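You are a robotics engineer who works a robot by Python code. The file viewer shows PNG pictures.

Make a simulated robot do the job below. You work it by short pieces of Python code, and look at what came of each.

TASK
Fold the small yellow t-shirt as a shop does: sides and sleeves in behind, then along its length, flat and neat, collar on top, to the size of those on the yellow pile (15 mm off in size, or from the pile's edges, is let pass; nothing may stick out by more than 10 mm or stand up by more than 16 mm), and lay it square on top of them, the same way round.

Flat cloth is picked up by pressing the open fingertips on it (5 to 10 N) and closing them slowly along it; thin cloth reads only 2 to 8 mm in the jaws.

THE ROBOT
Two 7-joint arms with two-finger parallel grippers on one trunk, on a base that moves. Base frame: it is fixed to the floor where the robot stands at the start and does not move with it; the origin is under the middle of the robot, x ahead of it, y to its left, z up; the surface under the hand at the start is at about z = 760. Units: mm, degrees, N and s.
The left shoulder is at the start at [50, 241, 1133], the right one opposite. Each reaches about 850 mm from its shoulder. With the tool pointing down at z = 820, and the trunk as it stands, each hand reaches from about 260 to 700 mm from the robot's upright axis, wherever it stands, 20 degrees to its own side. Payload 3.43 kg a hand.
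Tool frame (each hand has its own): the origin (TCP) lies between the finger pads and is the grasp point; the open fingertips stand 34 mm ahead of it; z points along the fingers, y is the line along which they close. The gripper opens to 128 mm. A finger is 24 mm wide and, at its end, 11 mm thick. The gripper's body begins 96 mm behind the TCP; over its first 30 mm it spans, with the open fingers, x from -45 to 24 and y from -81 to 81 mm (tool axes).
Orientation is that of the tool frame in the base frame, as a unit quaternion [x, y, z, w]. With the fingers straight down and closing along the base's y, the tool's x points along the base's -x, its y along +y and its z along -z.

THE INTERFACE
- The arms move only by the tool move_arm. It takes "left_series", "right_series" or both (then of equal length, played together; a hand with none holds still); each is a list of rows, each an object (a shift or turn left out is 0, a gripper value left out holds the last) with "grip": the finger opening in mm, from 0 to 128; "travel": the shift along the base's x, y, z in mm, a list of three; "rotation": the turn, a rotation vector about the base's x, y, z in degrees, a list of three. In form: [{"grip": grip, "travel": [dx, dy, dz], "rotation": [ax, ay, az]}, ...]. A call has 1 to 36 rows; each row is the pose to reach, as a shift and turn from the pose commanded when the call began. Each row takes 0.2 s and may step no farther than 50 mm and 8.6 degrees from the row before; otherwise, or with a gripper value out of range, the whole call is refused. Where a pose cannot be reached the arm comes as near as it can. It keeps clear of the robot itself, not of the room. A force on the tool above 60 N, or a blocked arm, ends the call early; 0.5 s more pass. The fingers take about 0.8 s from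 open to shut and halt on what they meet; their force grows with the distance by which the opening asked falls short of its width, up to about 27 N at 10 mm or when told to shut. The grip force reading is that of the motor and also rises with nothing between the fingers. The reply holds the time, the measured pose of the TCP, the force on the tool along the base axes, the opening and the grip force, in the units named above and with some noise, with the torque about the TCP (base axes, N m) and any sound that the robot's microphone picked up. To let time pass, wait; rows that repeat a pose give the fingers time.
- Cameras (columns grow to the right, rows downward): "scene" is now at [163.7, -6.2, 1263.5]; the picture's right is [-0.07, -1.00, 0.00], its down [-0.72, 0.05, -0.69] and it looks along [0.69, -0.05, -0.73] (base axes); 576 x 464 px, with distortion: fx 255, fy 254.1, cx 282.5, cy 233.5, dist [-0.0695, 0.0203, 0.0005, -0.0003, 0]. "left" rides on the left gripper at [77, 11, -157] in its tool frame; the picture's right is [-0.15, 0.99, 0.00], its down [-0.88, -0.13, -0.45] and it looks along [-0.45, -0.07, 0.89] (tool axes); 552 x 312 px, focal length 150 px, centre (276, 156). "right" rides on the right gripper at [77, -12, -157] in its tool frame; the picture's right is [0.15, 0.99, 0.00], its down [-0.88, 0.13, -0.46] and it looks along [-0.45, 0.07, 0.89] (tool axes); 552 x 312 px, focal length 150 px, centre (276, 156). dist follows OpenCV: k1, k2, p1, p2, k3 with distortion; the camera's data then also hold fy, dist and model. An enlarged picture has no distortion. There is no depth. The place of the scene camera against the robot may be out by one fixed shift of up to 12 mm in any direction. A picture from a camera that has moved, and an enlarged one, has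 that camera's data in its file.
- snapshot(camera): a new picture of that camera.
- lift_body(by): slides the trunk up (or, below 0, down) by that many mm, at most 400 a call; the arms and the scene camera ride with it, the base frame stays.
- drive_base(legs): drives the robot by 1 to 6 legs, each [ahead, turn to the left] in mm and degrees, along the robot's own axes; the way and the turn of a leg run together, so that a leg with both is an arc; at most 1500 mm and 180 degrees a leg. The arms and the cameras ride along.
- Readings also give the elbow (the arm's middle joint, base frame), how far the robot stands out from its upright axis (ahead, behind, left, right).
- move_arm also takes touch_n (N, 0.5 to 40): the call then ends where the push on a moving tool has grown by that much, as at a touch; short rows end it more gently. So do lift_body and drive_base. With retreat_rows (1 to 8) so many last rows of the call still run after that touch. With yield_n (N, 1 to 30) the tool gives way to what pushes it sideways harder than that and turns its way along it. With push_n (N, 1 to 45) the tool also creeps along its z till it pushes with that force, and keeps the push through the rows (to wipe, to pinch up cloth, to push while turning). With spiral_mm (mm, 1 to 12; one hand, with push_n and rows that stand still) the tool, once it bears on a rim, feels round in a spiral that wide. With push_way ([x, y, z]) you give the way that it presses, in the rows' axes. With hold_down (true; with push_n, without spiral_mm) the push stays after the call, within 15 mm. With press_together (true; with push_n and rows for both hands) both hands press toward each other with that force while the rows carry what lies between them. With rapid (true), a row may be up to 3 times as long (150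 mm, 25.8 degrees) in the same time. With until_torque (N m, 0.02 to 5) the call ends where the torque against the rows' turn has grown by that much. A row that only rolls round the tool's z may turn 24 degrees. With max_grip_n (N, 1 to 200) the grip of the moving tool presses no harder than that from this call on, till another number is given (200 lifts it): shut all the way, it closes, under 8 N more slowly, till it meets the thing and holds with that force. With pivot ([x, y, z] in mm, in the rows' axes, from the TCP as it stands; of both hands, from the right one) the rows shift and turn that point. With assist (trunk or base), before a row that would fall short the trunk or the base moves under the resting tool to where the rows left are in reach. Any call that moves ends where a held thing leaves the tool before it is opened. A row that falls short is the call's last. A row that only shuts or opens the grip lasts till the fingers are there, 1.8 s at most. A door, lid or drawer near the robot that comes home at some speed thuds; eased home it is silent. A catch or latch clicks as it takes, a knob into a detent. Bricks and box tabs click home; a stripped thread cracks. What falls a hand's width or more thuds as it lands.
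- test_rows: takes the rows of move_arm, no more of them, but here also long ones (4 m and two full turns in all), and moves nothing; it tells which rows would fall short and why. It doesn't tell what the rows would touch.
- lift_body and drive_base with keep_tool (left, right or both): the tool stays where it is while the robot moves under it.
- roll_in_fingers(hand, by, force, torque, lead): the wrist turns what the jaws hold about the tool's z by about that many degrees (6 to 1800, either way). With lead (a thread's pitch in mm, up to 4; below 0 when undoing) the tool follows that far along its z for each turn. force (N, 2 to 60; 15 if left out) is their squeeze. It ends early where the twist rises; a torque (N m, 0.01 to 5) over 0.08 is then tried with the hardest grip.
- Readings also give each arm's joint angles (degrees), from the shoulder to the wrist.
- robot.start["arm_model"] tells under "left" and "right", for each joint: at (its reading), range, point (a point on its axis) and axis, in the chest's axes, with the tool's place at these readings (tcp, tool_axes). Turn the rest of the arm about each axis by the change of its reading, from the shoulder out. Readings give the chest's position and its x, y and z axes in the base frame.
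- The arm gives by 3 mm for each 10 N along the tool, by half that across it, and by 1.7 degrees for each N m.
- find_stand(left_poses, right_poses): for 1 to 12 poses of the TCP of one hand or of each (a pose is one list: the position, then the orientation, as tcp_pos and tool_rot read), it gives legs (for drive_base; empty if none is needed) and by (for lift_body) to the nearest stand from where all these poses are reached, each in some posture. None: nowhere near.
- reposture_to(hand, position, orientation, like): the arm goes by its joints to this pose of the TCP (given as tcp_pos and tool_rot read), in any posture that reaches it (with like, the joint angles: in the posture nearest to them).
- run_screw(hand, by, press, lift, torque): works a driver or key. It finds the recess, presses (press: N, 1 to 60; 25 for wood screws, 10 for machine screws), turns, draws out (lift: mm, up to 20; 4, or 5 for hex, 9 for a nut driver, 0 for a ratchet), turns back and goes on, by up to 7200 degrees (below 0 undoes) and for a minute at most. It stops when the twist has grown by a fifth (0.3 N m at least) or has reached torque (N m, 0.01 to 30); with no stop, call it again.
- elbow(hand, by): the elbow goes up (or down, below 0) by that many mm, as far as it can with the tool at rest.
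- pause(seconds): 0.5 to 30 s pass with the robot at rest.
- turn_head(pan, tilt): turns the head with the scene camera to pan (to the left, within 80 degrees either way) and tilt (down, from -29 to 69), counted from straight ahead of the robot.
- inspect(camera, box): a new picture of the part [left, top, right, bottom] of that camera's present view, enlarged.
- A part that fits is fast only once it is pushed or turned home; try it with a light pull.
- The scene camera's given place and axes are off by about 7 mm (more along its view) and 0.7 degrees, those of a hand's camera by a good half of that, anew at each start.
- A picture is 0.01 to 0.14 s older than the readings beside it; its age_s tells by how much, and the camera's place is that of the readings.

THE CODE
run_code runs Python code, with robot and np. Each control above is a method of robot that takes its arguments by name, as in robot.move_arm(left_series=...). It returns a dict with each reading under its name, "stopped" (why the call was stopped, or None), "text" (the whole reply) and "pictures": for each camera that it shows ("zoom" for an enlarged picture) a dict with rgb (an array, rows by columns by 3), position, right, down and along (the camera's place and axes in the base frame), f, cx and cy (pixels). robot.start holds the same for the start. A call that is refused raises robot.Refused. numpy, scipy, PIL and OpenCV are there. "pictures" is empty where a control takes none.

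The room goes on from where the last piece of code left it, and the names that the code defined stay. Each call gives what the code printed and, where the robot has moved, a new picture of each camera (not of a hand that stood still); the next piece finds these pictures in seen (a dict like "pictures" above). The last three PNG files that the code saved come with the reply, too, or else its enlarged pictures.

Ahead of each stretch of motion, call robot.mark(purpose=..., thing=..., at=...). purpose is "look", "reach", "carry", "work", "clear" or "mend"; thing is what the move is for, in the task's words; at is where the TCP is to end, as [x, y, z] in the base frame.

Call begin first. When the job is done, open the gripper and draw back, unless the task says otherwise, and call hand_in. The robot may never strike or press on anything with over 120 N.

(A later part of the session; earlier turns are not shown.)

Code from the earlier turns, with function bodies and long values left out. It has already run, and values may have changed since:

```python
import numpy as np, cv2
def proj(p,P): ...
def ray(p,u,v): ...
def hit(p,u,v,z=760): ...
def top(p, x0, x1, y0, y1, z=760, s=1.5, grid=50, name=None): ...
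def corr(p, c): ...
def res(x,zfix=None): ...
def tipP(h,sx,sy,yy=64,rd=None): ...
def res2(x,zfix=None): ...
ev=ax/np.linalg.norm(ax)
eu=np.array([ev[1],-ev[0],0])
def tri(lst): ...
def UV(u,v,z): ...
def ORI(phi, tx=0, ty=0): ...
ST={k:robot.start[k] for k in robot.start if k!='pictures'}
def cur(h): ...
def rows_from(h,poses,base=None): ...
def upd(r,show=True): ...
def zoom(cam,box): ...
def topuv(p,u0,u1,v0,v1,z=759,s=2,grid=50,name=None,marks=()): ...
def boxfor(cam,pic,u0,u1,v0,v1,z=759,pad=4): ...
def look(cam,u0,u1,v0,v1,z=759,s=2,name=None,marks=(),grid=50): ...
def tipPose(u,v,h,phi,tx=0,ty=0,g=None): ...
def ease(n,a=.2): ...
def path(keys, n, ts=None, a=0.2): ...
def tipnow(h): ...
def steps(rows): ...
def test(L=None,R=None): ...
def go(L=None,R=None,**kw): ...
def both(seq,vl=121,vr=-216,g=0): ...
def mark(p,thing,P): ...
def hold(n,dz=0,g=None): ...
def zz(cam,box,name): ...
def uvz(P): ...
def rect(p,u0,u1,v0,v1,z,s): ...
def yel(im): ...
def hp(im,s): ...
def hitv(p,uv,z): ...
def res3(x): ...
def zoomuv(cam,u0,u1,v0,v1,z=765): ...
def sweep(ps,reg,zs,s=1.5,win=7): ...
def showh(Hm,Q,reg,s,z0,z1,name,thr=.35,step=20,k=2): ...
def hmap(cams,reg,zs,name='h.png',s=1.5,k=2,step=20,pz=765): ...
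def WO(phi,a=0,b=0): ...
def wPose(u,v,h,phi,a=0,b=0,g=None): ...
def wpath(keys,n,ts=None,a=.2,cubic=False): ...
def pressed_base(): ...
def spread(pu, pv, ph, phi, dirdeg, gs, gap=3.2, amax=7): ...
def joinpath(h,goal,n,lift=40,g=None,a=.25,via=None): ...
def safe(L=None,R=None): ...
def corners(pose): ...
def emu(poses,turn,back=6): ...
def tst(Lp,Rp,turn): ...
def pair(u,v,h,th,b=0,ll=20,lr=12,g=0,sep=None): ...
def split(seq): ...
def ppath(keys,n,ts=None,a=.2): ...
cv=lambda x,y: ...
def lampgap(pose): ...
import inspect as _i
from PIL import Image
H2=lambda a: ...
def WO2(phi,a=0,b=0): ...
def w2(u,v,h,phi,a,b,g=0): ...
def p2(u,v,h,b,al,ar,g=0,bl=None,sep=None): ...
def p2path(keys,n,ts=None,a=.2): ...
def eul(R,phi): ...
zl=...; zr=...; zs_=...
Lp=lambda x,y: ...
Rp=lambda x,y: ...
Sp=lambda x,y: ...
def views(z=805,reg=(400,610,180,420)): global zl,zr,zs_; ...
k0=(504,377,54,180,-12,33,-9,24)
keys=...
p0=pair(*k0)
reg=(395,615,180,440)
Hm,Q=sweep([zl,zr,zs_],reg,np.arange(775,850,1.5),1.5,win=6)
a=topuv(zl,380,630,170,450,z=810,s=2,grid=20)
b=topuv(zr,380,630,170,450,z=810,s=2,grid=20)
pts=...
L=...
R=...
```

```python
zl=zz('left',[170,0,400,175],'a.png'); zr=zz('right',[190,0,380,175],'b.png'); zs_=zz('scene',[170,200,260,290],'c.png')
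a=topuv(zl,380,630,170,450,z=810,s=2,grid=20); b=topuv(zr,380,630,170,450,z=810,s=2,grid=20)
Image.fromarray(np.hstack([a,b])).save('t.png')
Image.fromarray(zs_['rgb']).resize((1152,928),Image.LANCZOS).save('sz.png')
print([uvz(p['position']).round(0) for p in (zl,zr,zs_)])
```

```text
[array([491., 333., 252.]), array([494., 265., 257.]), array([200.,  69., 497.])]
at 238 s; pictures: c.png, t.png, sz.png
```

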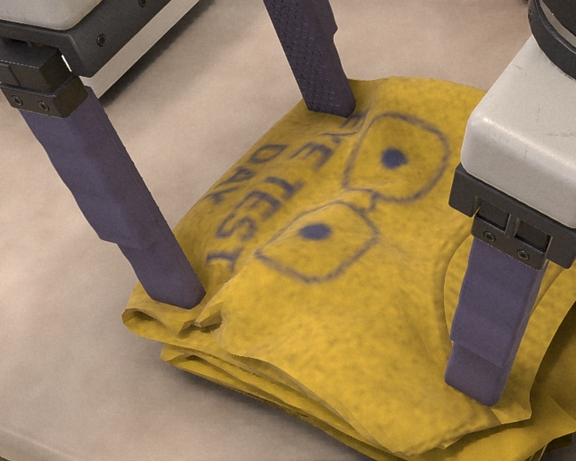

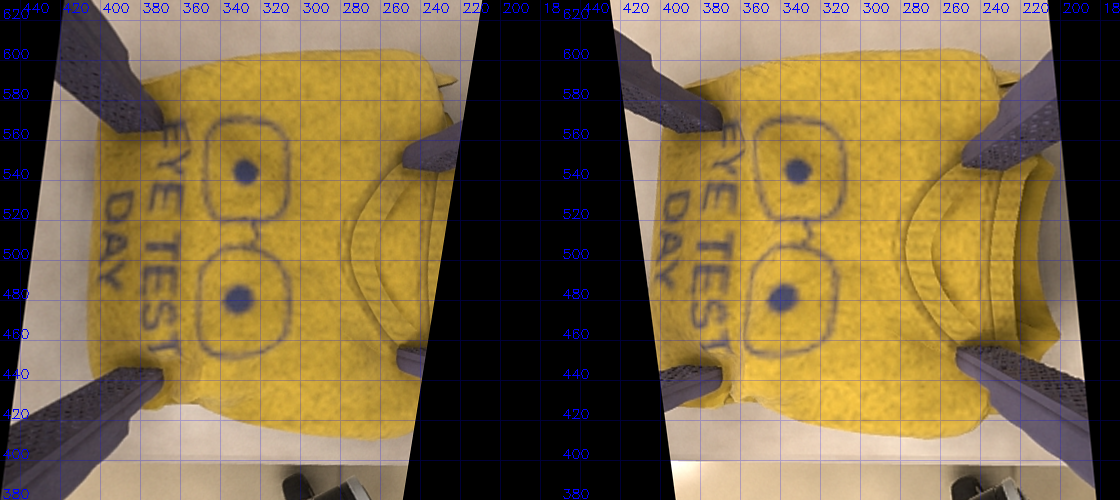

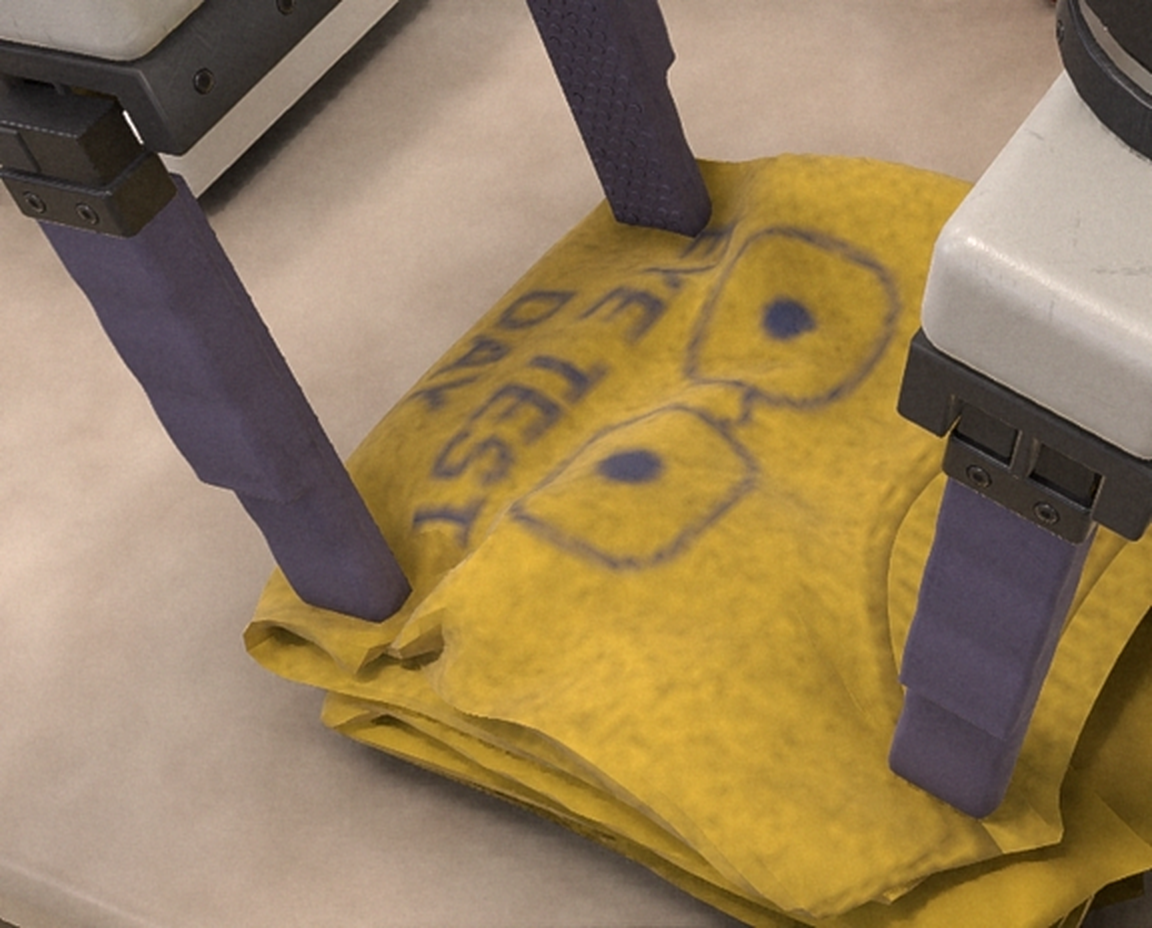

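```python
def rel(du,dv,dz=0,rz=0,g=None):
    d={'travel':[float(x) for x in (du*eu+dv*ev+np.array([0,0,dz]))],'rotation':[0,0,float(rz)]}
    if g is not None: d['grip']=float(g)
    return d
S=ease(8,.3)
Lr=[rel(0,-6*s) for s in S]; Rr=[rel(1.5*s,-14.5*s,0,3*s,90-5*s) for s in S]
mark('work','smooth the folded yellow t-shirt',UV(502,216,840))
r=upd(robot.move_arm(left_series=Lr,right_series=Rr))
print(tipnow('left').round(1),tipnow('right').round(1),ST['left_contact_force'],ST['right_contact_force'],r['stopped'],ST['right_opening'])
zl=zz('left',[150,0,400,175],'a.png'); zr=zz('right',[180,0,390,185],'b.png'); zs_=zoomuv('scene',400,610,180,420,800)
a=topuv(zl,380,630,170,450,z=810,s=2,grid=20); b=topuv(zr,380,630,170,450,z=810,s=2,grid=20)
Image.fromarray(np.hstack([a,b])).save('t.png')
Image.fromarray(zs_['rgb']).resize((1152,928),Image.LANCZOS).save('sz.png')
reg=(395,615,180,440)
Hm,Q=sweep([zl,zr],reg,np.arange(775,850,1.5),1.5,win=6); showh(Hm,Q,reg,1.5,775,850,'h.png',k=3,step=12,thr=.4)
```

```text
t 240.1 stopped: None
left uvz [504.2 379.9 844.1] F [0.6 3.1 6.1] open 115.8 ff 0.5 q [94.8, 20.9, -110.4, 60.7, -68.9, 74.8, -81.2]
right uvz [503.2 216.7 838.9] F [-1.7  0.8  3.8] open 75.8 ff 0.3 q [78.4, 19.6, -85.4, 87.4, -101.3, 75.2, 2.8]
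[504.3 375.4  50.4] [502.9 225.5  46.1] [0.0, 3.2, 6.1] [-1.8, 0.5, 3.8] None 75.8
at 240 s; pictures: scene, right, left, t.png, sz.png, h.png
```

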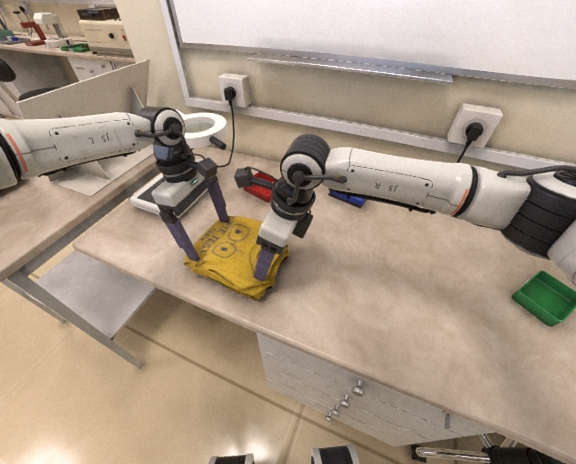

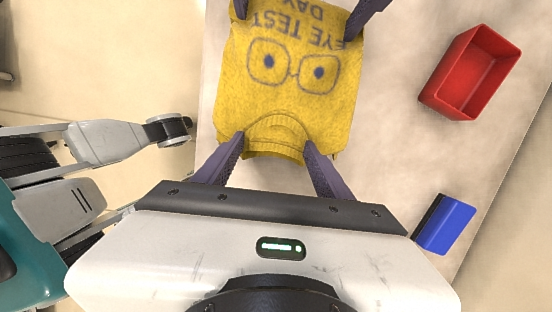

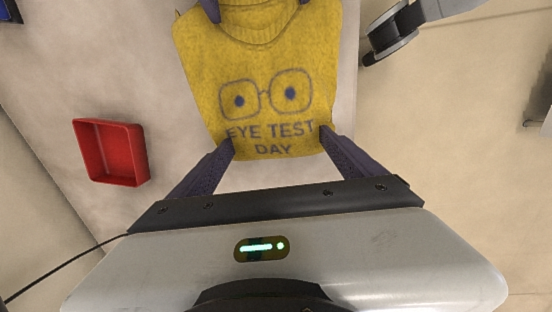

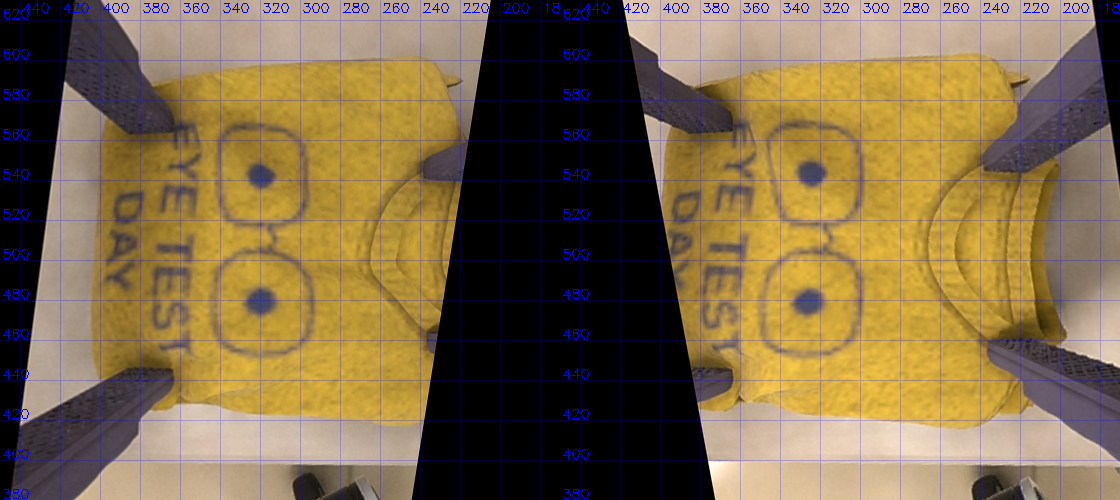

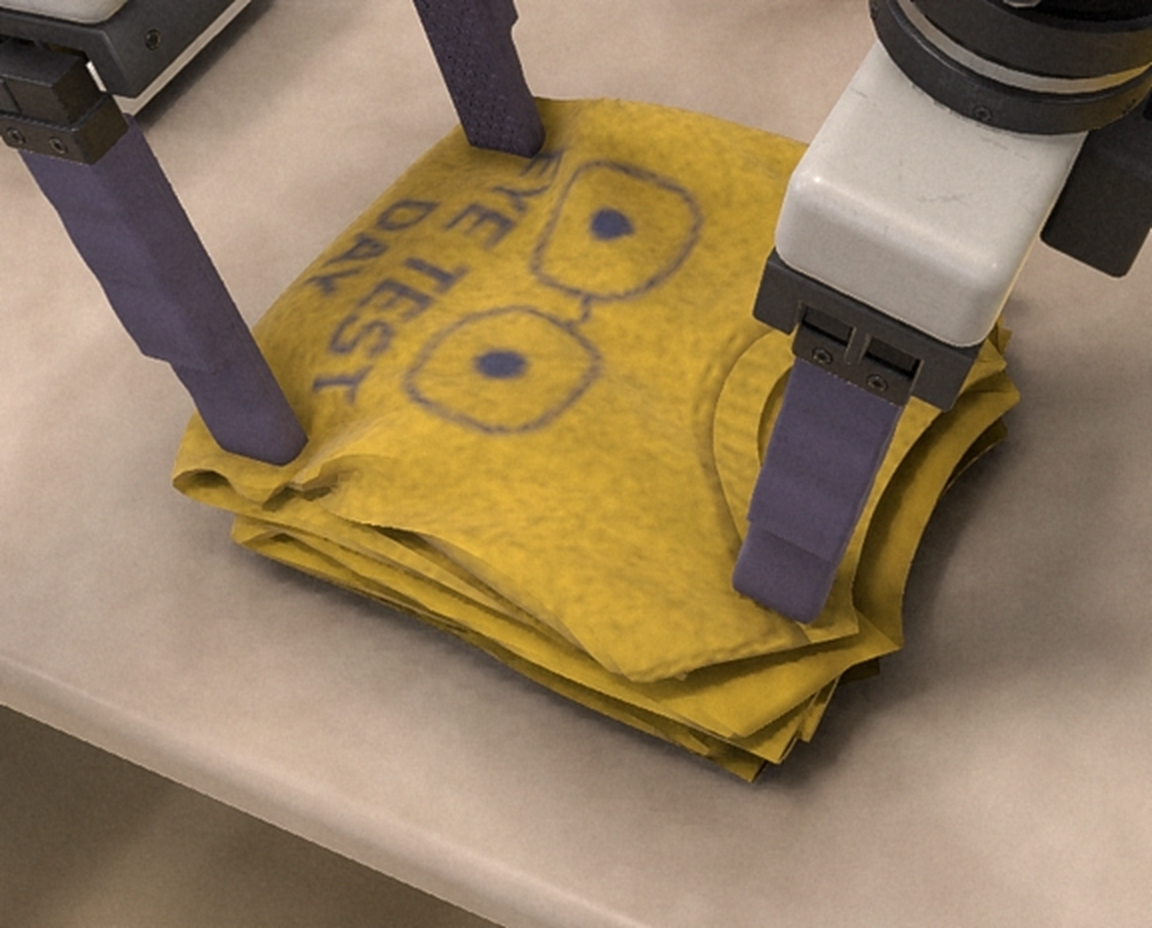

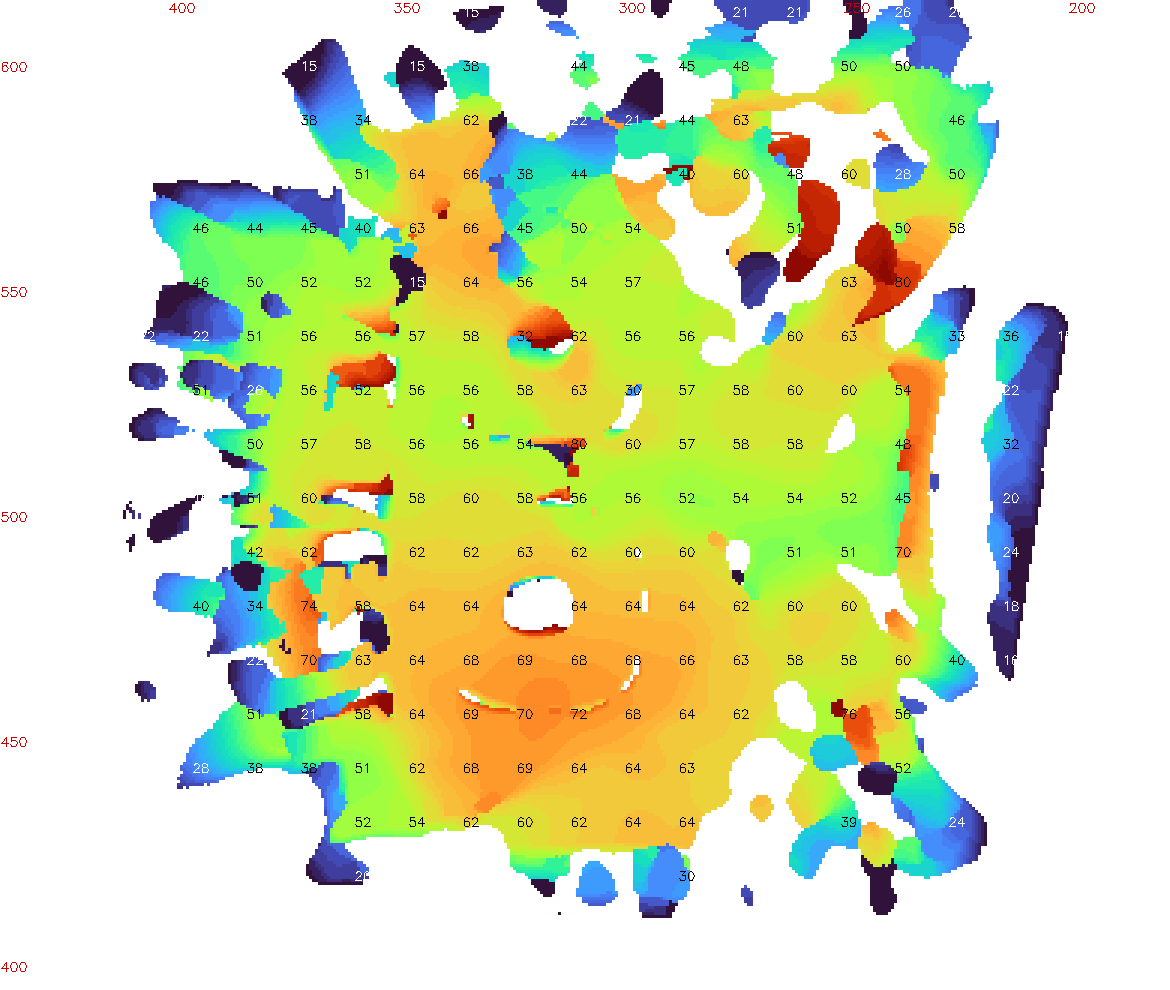

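```python
b=zz('right',[215,90,345,175],'b.png'); Image.fromarray(b['rgb']).resize((1104,624),Image.LANCZOS).save('b2.png')
c=zz('scene',[245,240,305,305],'c.png'); Image.fromarray(c['rgb']).resize((1152,928),Image.LANCZOS).save('c2.png')
```

```text
at 244 s; pictures: b2.png, c.png, c2.png
```

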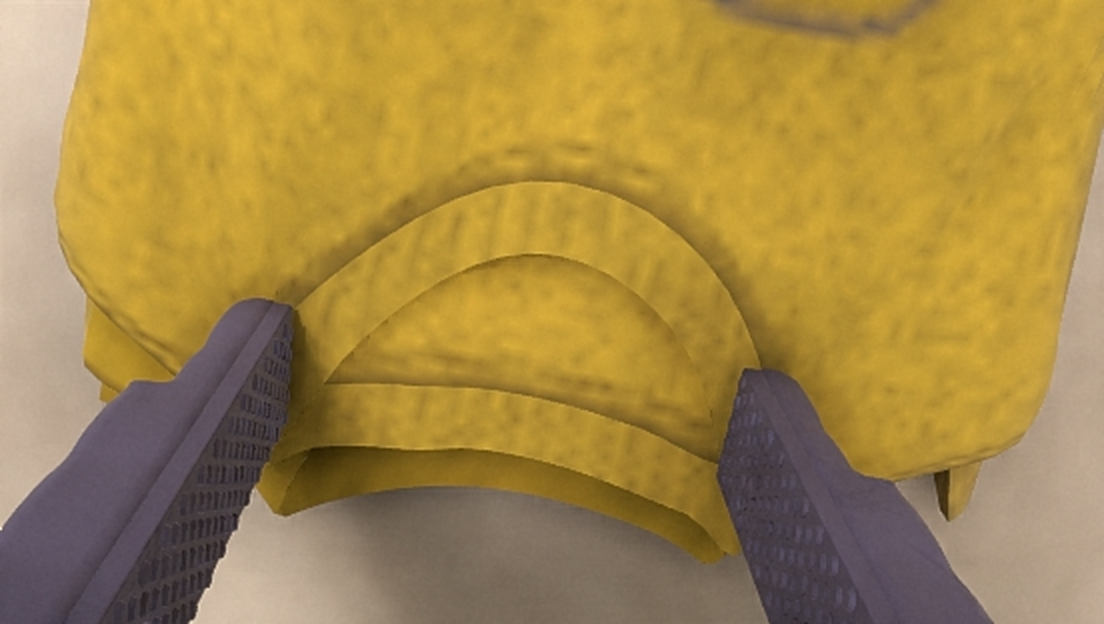

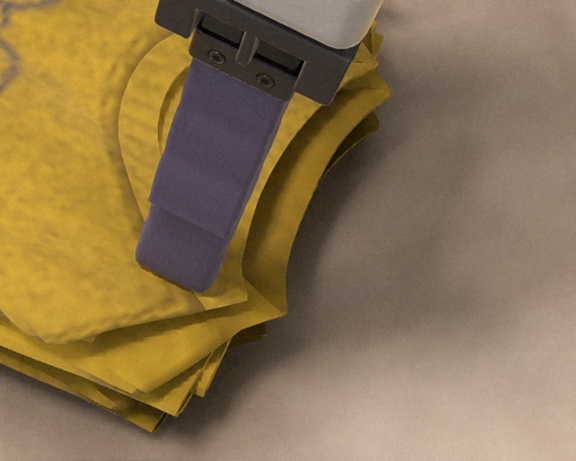

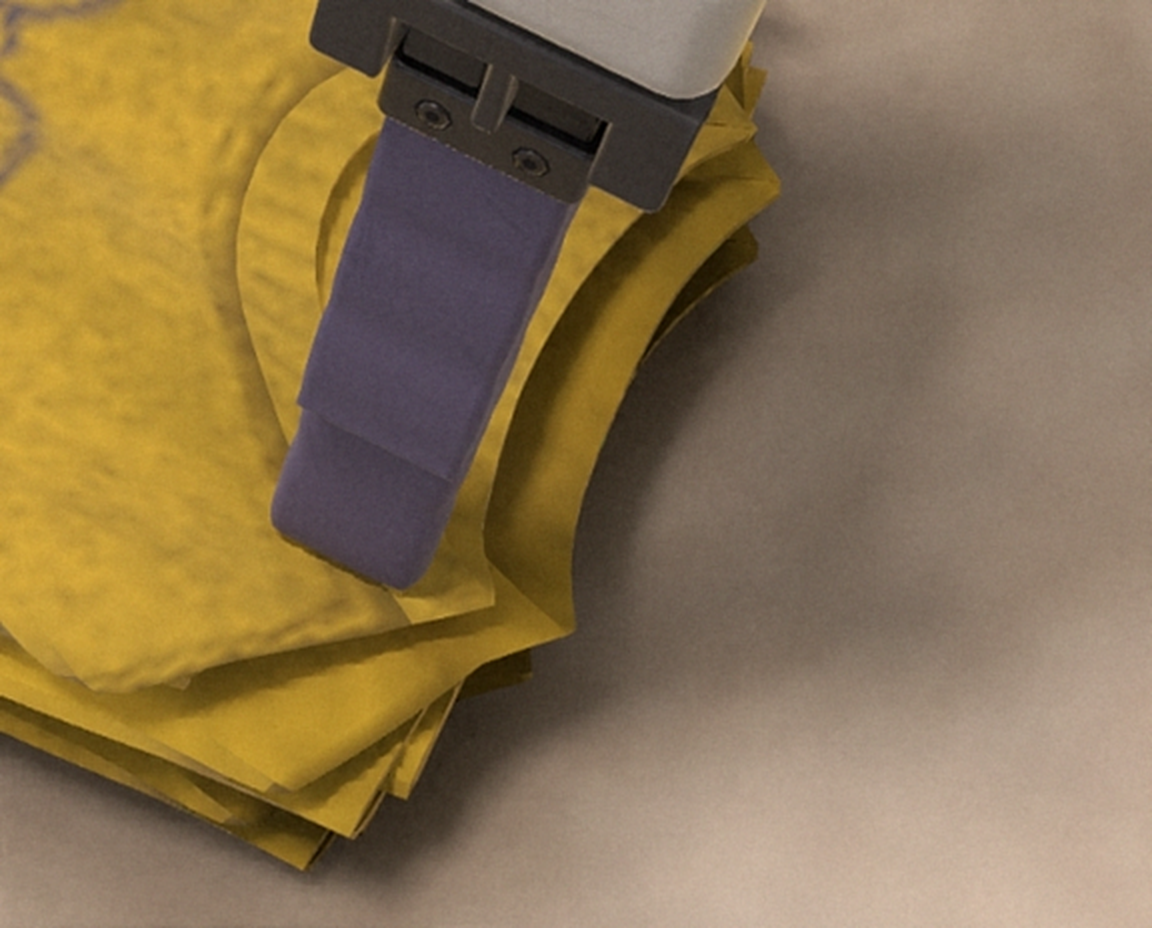

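```python
CMD={'left':None,'right':None}
print(eul(cur('left')[1],90),eul(cur('right')[1],-90))
L=wpath([(504.3,375.4,50.4,90,0,-8,118),(504.5,374,70,90,0,-7,118),(508,350,84,90,0,-4,118),(511,326,76,90,0,0,118),(511,325,57,90,0,0,118)],14,ts=[0,4,8,11,14],a=.2)
R=wpath([(502.9,225.5,46.1,-89,0,15,76),(503,223,68,-89,0,15,76),(503,175,98,-90,0,17,76),(503,135,105,-90,0,18,76),(503,125,105,-90,0,18,76)],14,ts=[0,3,7,11,14],a=.2)
L=[(p,q,None) for p,q,g in L]; R=[(p,q,None) for p,q,g in R]
if safe(L,R):
    mark('work','smooth the folded yellow t-shirt',L[-1][0])
    r=go(L,R)
    r=upd(robot.move_arm(left_series=hold(5),push_n=10)); CMD['left']=None
    print(tipnow('left').round(1),ST['left_contact_force'],r['stopped'])
    zl=zz('left',[130,0,420,185],'a.png'); zr=zoomuv('right',400,610,180,420,805); zs_=zoomuv('scene',400,610,180,420,800)
    a=topuv(zl,380,630,170,450,z=810,s=2,grid=20); b=topuv(zr,380,630,170,450,z=810,s=2,grid=20)
    Image.fromarray(np.hstack([a,b])).save('t.png')
    Image.fromarray(zs_['rgb']).resize((1152,928),Image.LANCZOS).save('sz.png')
    Image.fromarray(zr['rgb']).resize((1104,624),Image.LANCZOS).save('zr.png')
```

```text
[-7.7 -0.1 -0.1] [15.   0.6  1.1]
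[(14.0, 2.1), (21.7, 0.9)] ok
t 250.8 stopped: None
left uvz [511.3 324.7 849.4] F [-0.9 -0.9  3.5] open 117.7 ff 0.2 q [97.8, 14.2, -112.6, 67.0, -74.2, 74.1, -67.4]
right uvz [502.8 113.4 895.2] F [-1.8  0.  -0.5] open 84.7 ff 0.1 q [80.5, 40.8, -80.0, 110.2, -97.0, 78.1, 5.4]
["left joints allow a turn about the tool's z of: [100.0, -250.0]", "right joints allow a turn about the tool's z of: [170.0, -170.0]"]
tips [511.4 324.5  55.4] [502.8 123.8 102.8]
t 252.3 stopped: None
left uvz [511.3 324.2 844.7] F [ 0.4 -0.7  7.8] open 117.7 ff 0.1 q [97.3, 14.1, -112.7, 66.9, -74.5, 73.7, -67.4]
right uvz [502.4 113.8 895.3] F [-2.1  0.1 -0.2] open 84.7 ff 0.0 q [80.5, 40.7, -80.0, 110.2, -97.0, 78.1, 5.4]
[511.4 324.1  50.7] [0.5, -0.6, 7.8] None
at 253 s; pictures: scene, right, left, t.png, sz.png, zr.png
```

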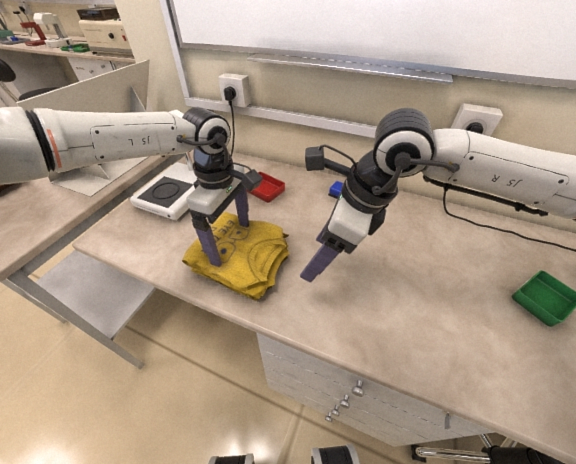

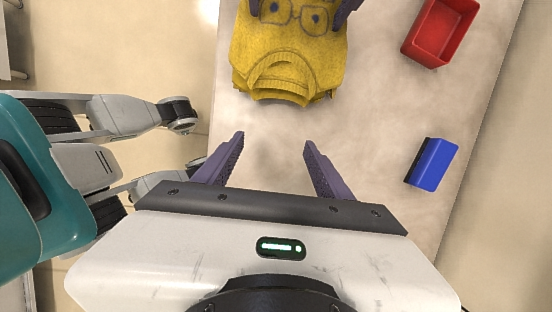

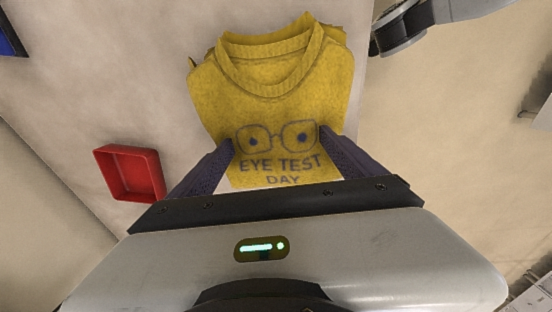

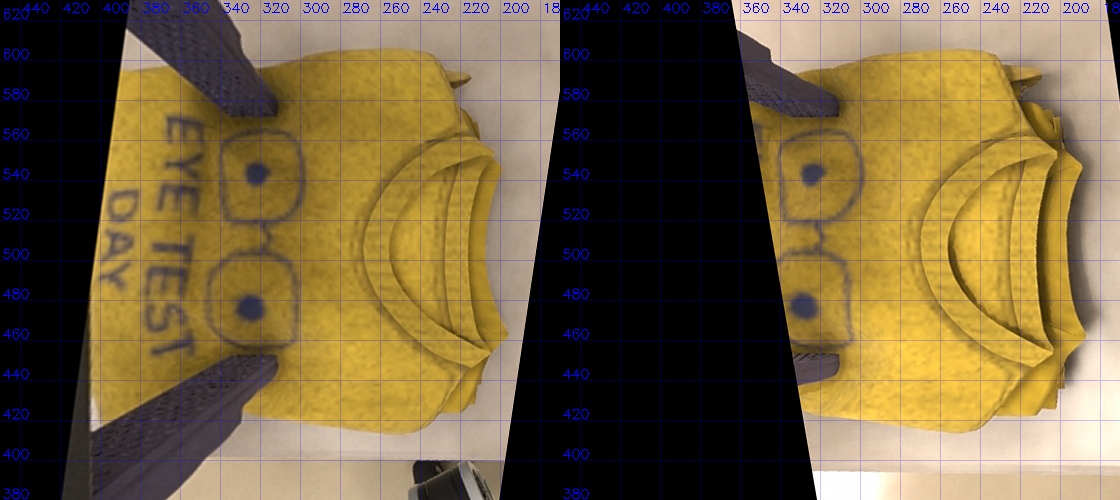

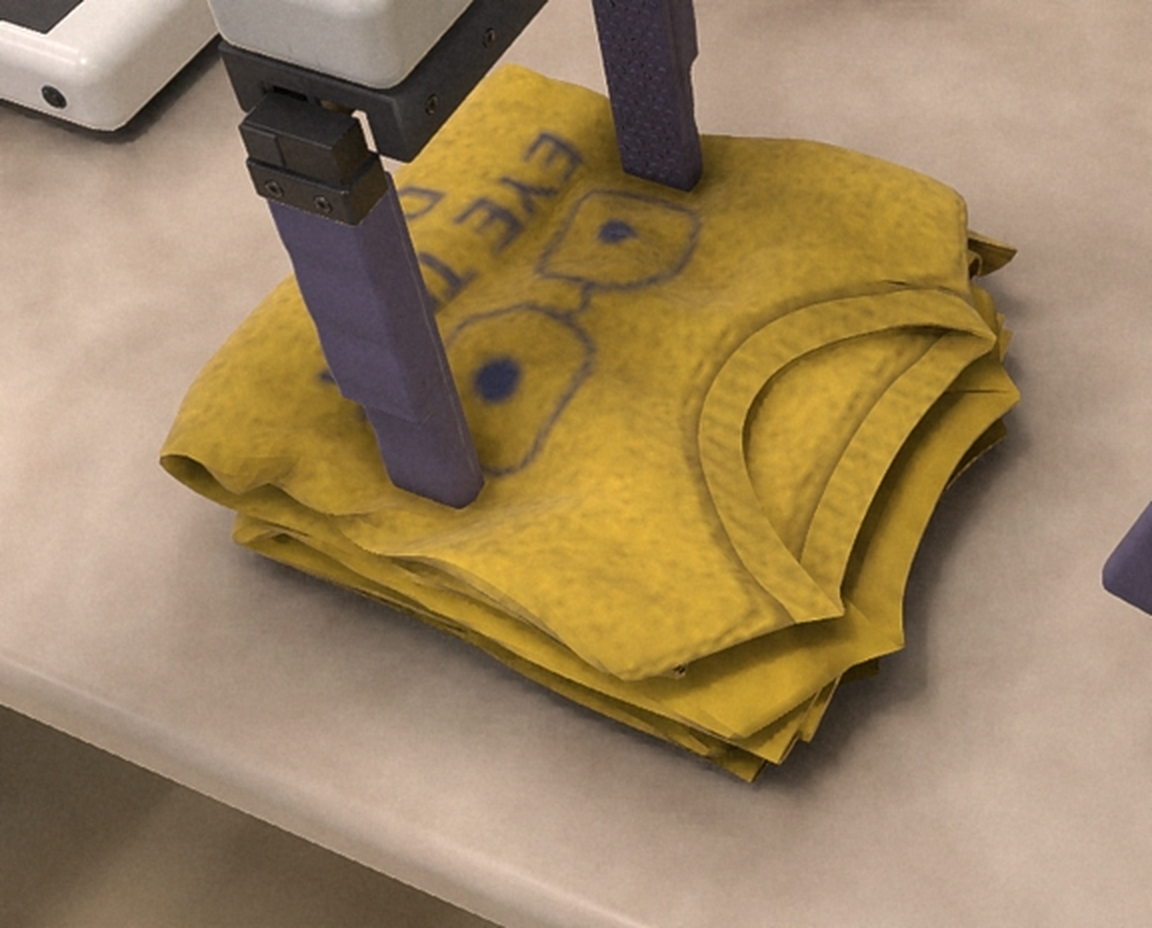

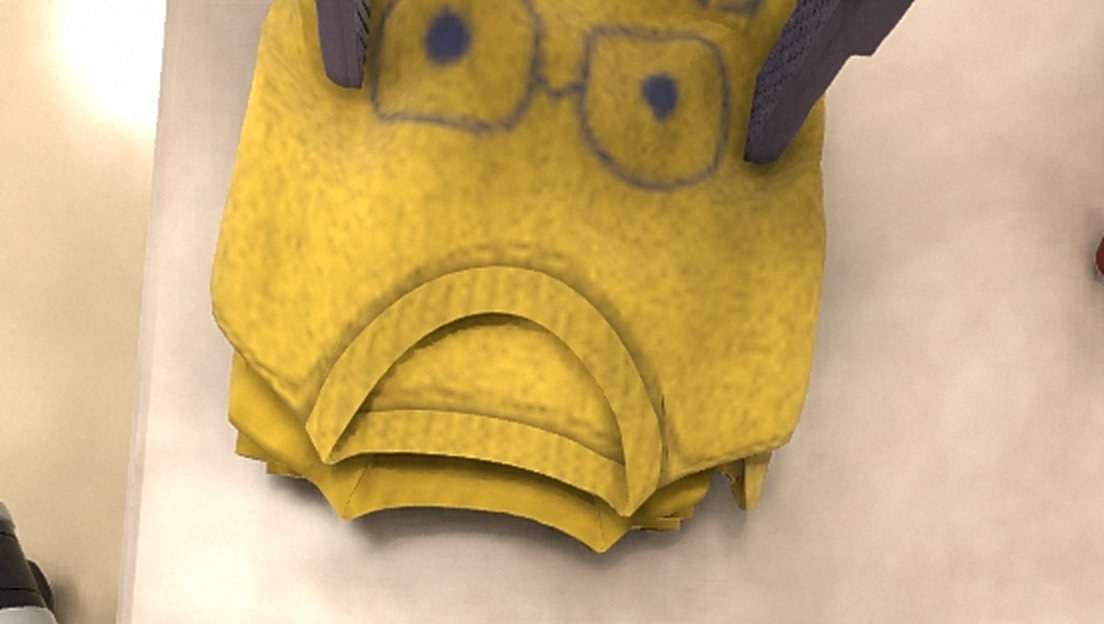

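```python
CMD['left']=None
L=wpath([(511.4,324.1,50.7,90,0,0,118),(511,326,74,90,0,-1,118),(508,350,96,90,0,-5,118),(505,378,100,90,0,-7,118)],8,a=.25)
L=[(p,q,None) for p,q,g in L]
if safe(L,None):
    mark('work','smooth the folded yellow t-shirt',L[-1][0])
    r=go(L,None)
    zl=zoomuv('left',400,610,180,420,805); zr=zoomuv('right',400,610,180,400,805); zs_=zoomuv('scene',400,610,180,420,800)
    a=topuv(zl,380,630,170,450,z=813,s=2,grid=20); b=topuv(zr,380,630,170,450,z=813,s=2,grid=20)
    Image.fromarray(np.hstack([a,b])).save('t.png')
    Image.fromarray(zs_['rgb']).resize((1152,928),Image.LANCZOS).save('sz.png')
    reg=(395,615,180,420)
    Hm,Q=sweep([zl,zr],reg,np.arange(780,845,1.),1.5,win=6); showh(Hm,Q,reg,1.5,780,845,'h.png',k=3,step=12,thr=.4)
    print([uvz(p['position']).round(0) for p in (zl,zr,zs_)])
```

```text
[(15.8, 1.9)] ok
t 257.8 stopped: None
left uvz [504.9 382.2 890.4] F [ 1.  -1.3  1.1] open 117.7 ff 0.0 q [98.4, 21.2, -107.7, 60.6, -68.5, 80.5, -80.8]
right uvz [502.7 113.9 895.1] F [-2.6 -0.2  0.5] open 84.7 ff 0.1 q [80.5, 40.8, -80.0, 110.2, -97.0, 78.1, 5.4]
["left joints allow a turn about the tool's z of: [90.0, -260.0]"]
tips [504.6 377.9  96.7] [502.7 124.4 102.7]
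[array([493., 328., 297.]), array([494., 139., 314.]), array([201.,  69., 497.])]
at 258 s; pictures: scene, left, t.png, sz.png, h.png
```

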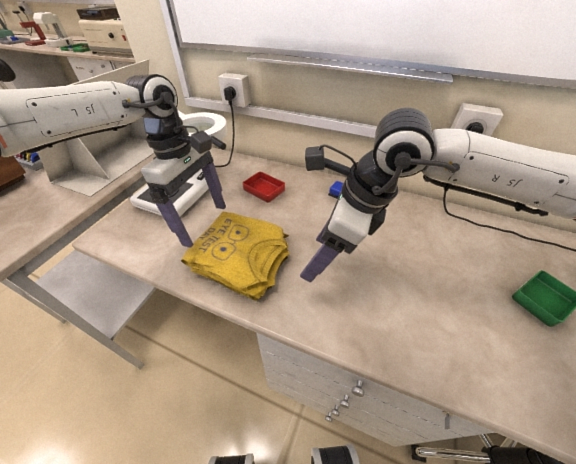

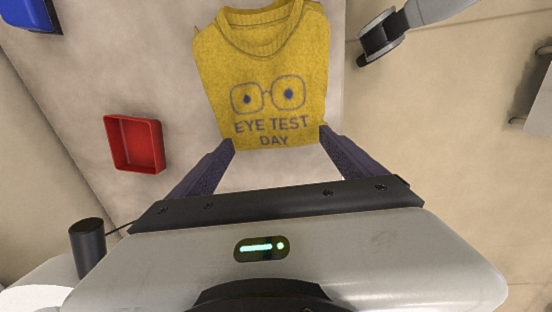

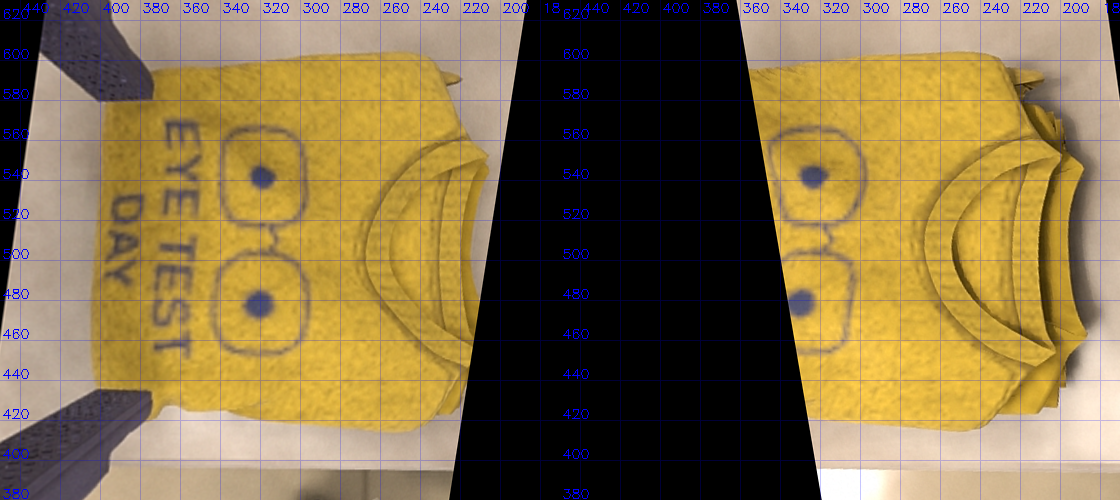

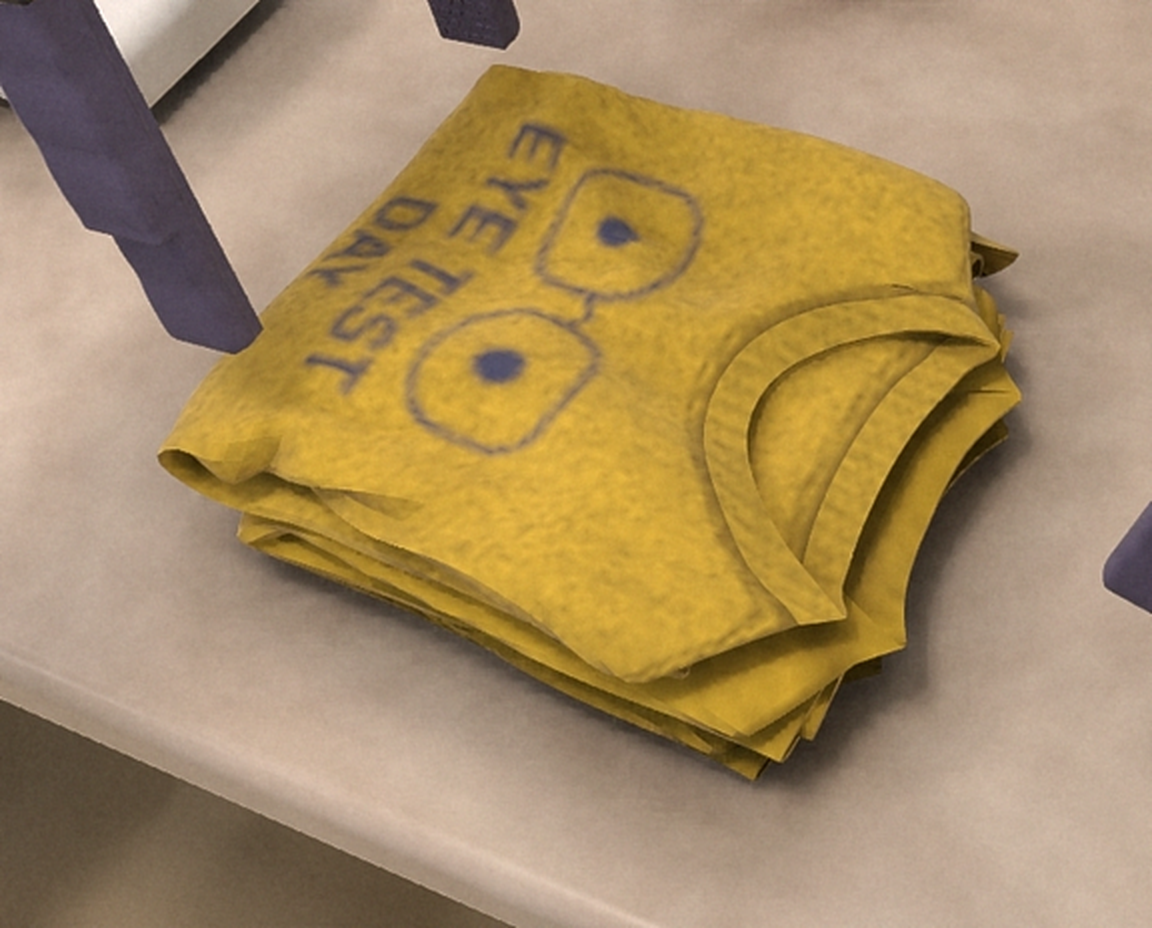

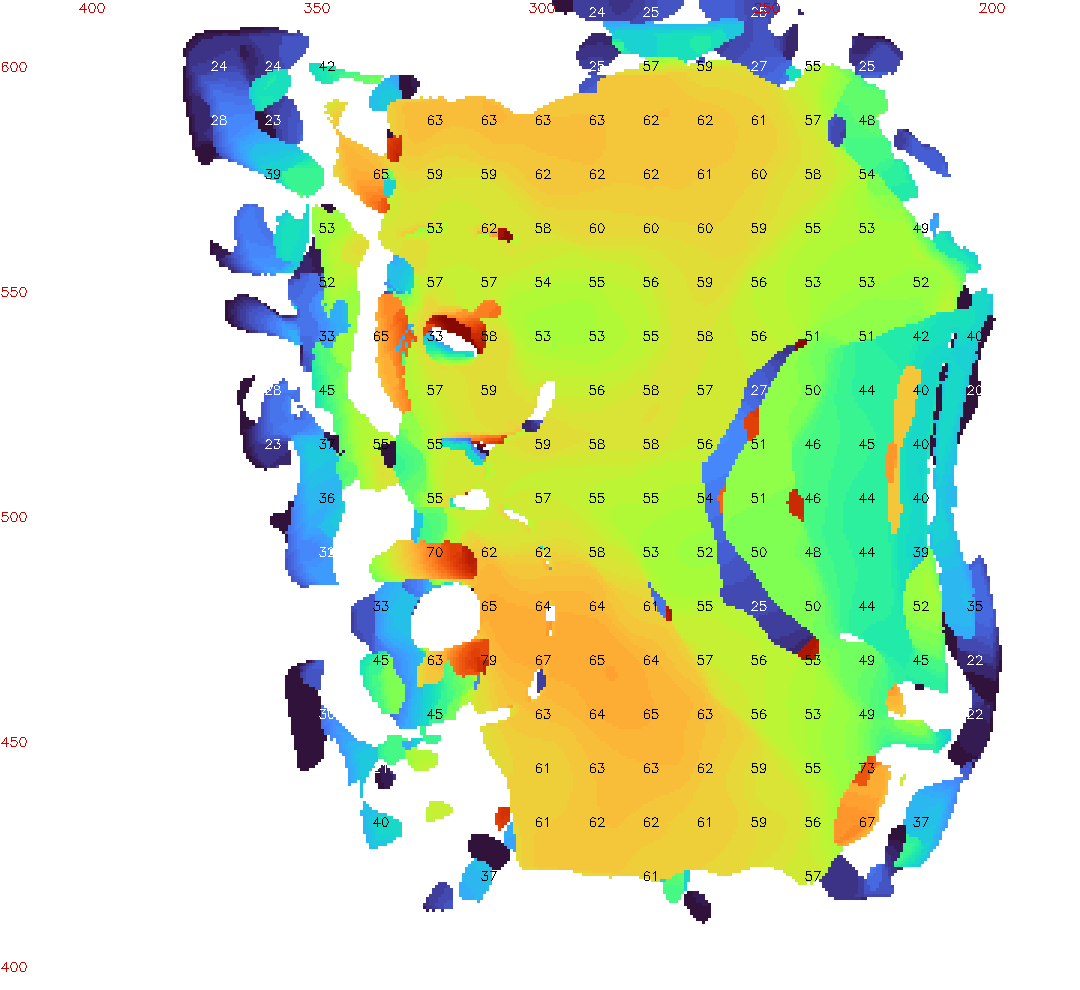

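```python
zl2=zoomuv('left',410,600,300,420,812); zs2=zoomuv('scene',410,600,320,420,812)
reg=(405,610,290,420)
Hm,Q=sweep([zl2,zs2],reg,np.arange(790,845,1.),2,win=7); showh(Hm,Q,reg,2,790,845,'h.png',k=3,step=10,thr=.3)
Image.fromarray(zl2['rgb']).resize((1104,624),Image.LANCZOS).save('a.png'); Image.fromarray(zs2['rgb']).resize((1152,928),Image.LANCZOS).save('b.png')
```

```text
at 258 s; pictures: h.png, a.png, b.png
```

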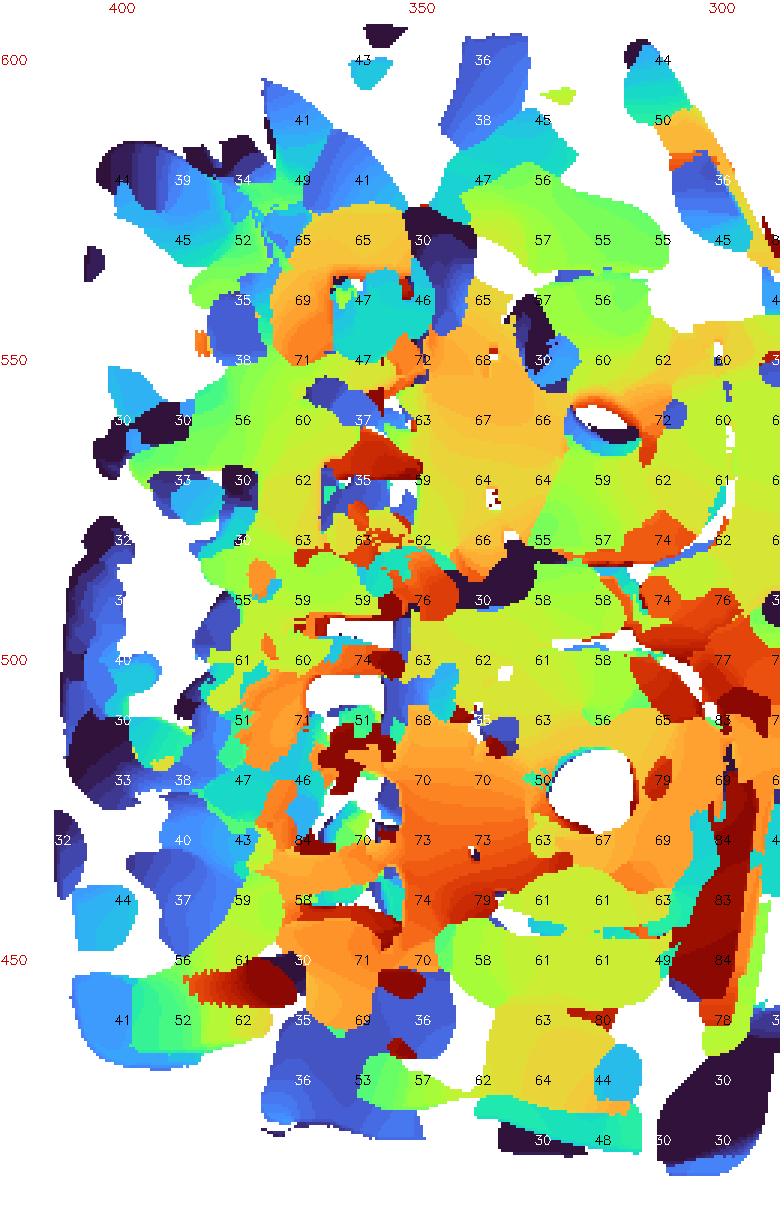

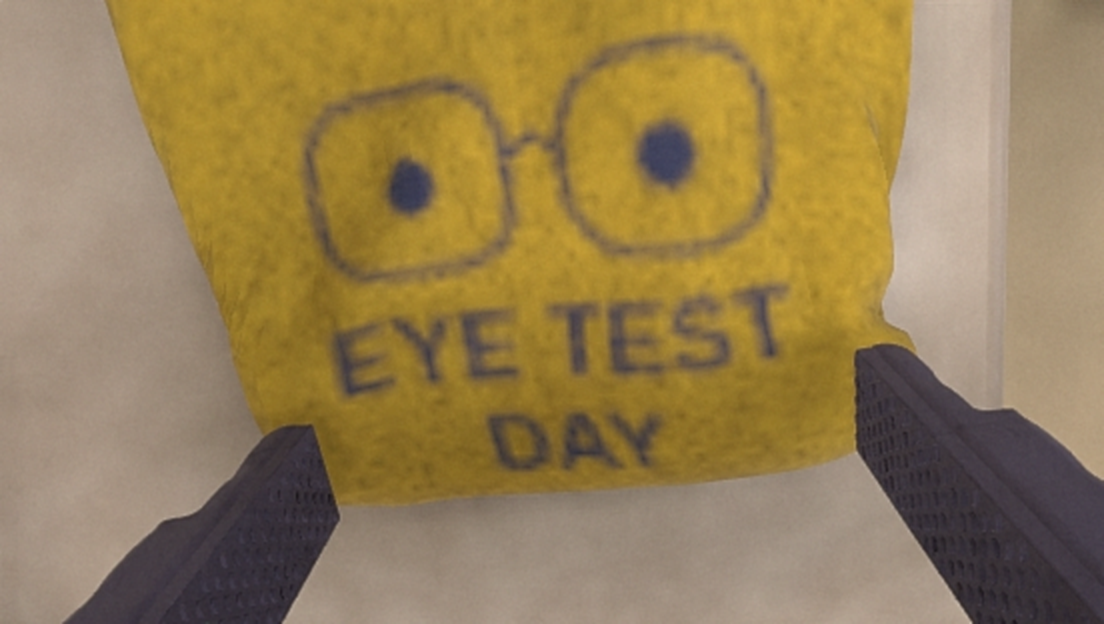

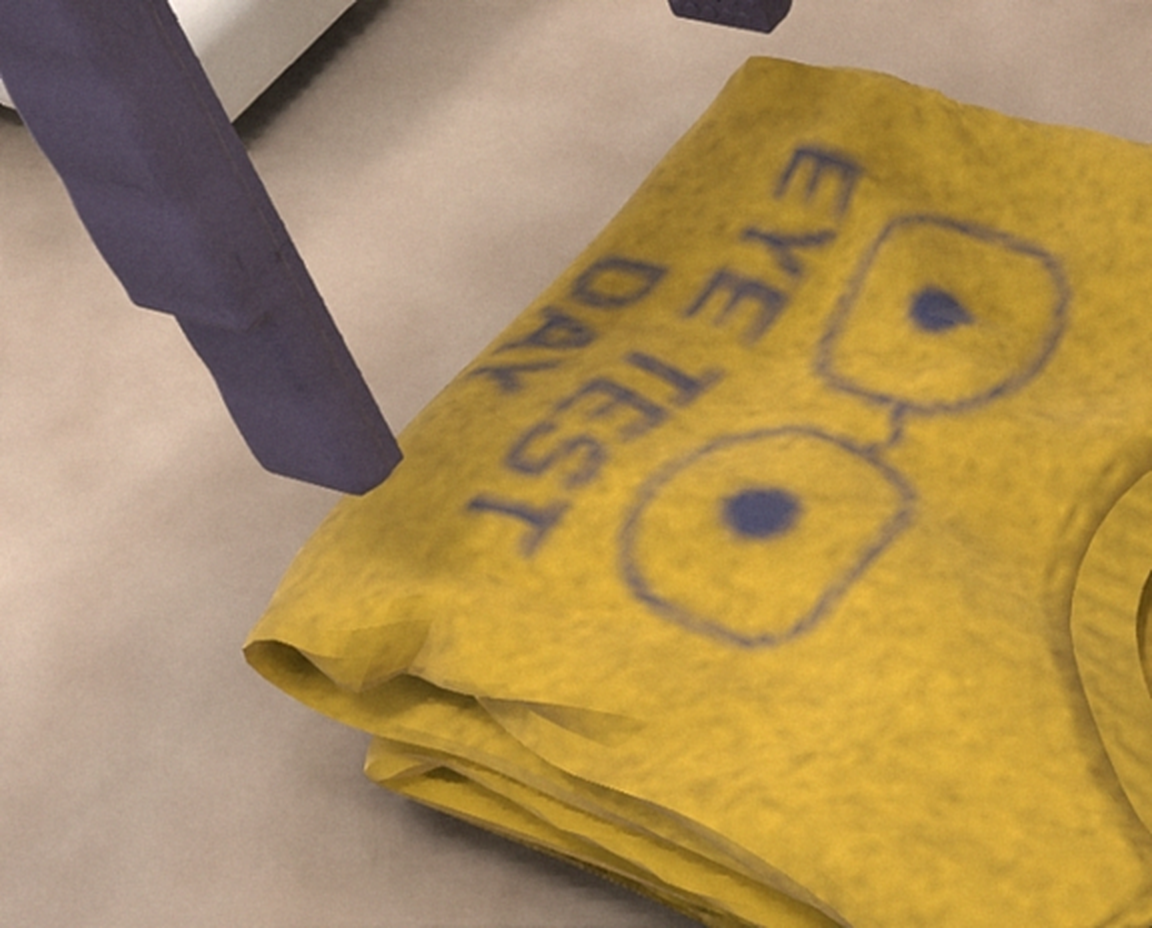

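```python
A=lambda x,y:(zl2,(x/2,y/2)); B=lambda x,y:(zs2,(x/2,y/2))
pts={'E bl':[A(347,392),B(800,148)],'E tl':[A(336,334),B(858,162)],'T tr':[A(790,290),B(525,553)],'T b':[A(776,356),B(470,505)],'D bl':[A(503,468),B(600,260)],'D tl':[A(492,418),B(668,268)],'Y b':[A(648,466),B(472,370)],
'T1 b':[A(596,374),B(626,355)],'far eye':[A(410,186),B(938,310)],'near eye':[A(665,152),B(762,512)],'bridge':[A(530,138),B(897,430)],'notch':[A(882,310),B(408,672)]}
for n,l in pts.items():
    P=tri(l); print(n,uvz(P).round(1),[(proj(p,P)[0]-a_).round(0) for p,a_ in l])
for n,px,uu in (('near fold corner',(245,652),(421,425)),('pile near corner',(365,768),(424,)),('far fold corner',(750,57),(588,592))):
    d=ray(zs2,px[0]/2,px[1]/2); o=zs2['position']
    for u_ in uu:
        t=(u_-o@eu)/(d@eu); print(n,uvz(o+t*d).round(1))
```

```text
E bl [562.8 365.3  67.8] [array([3., 2.]), array([ 3., -1.])]
E tl [561.2 350.5  70.7] [array([3., 2.]), array([ 3., -1.])]
T tr [451.8 356.2  67.9] [array([1., 2.]), array([ 3., -0.])]
T b [456.6 371.1  69.1] [array([1., 1.]), array([ 3., -0.])]
D bl [529.5 394.1  54.9] [array([2., 2.]), array([ 4., -1.])]
D tl [529.9 378.6  58.2] [array([1., 1.]), array([ 2., -0.])]
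Y b [490.8 397.3  59.6] [array([1., 2.]), array([3., 0.])]
T1 b [501.4 369.2  65. ] [array([0., 0.]), array([ 0., -0.])]
far eye [537.8 320.1  62.7] [array([3., 2.]), array([ 4., -2.])]
near eye [477.4 321.8  67.3] [array([3., 2.]), array([ 4., -1.])]
bridge [508.4 313.4  60.6] [array([2., 1.]), array([ 2., -1.])]
notch [427.2 366.1  57.6] [array([2., 2.]), array([5., 0.])]
near fold corner [421.  400.3  53.7]
near fold corner [425.  406.3  45.6]
pile near corner [424.  387.   20.4]
far fold corner [588.  395.9  60.4]
far fold corner [592.  399.3  55.9]
at 258 s; pictures: none, as the robot has not moved
```

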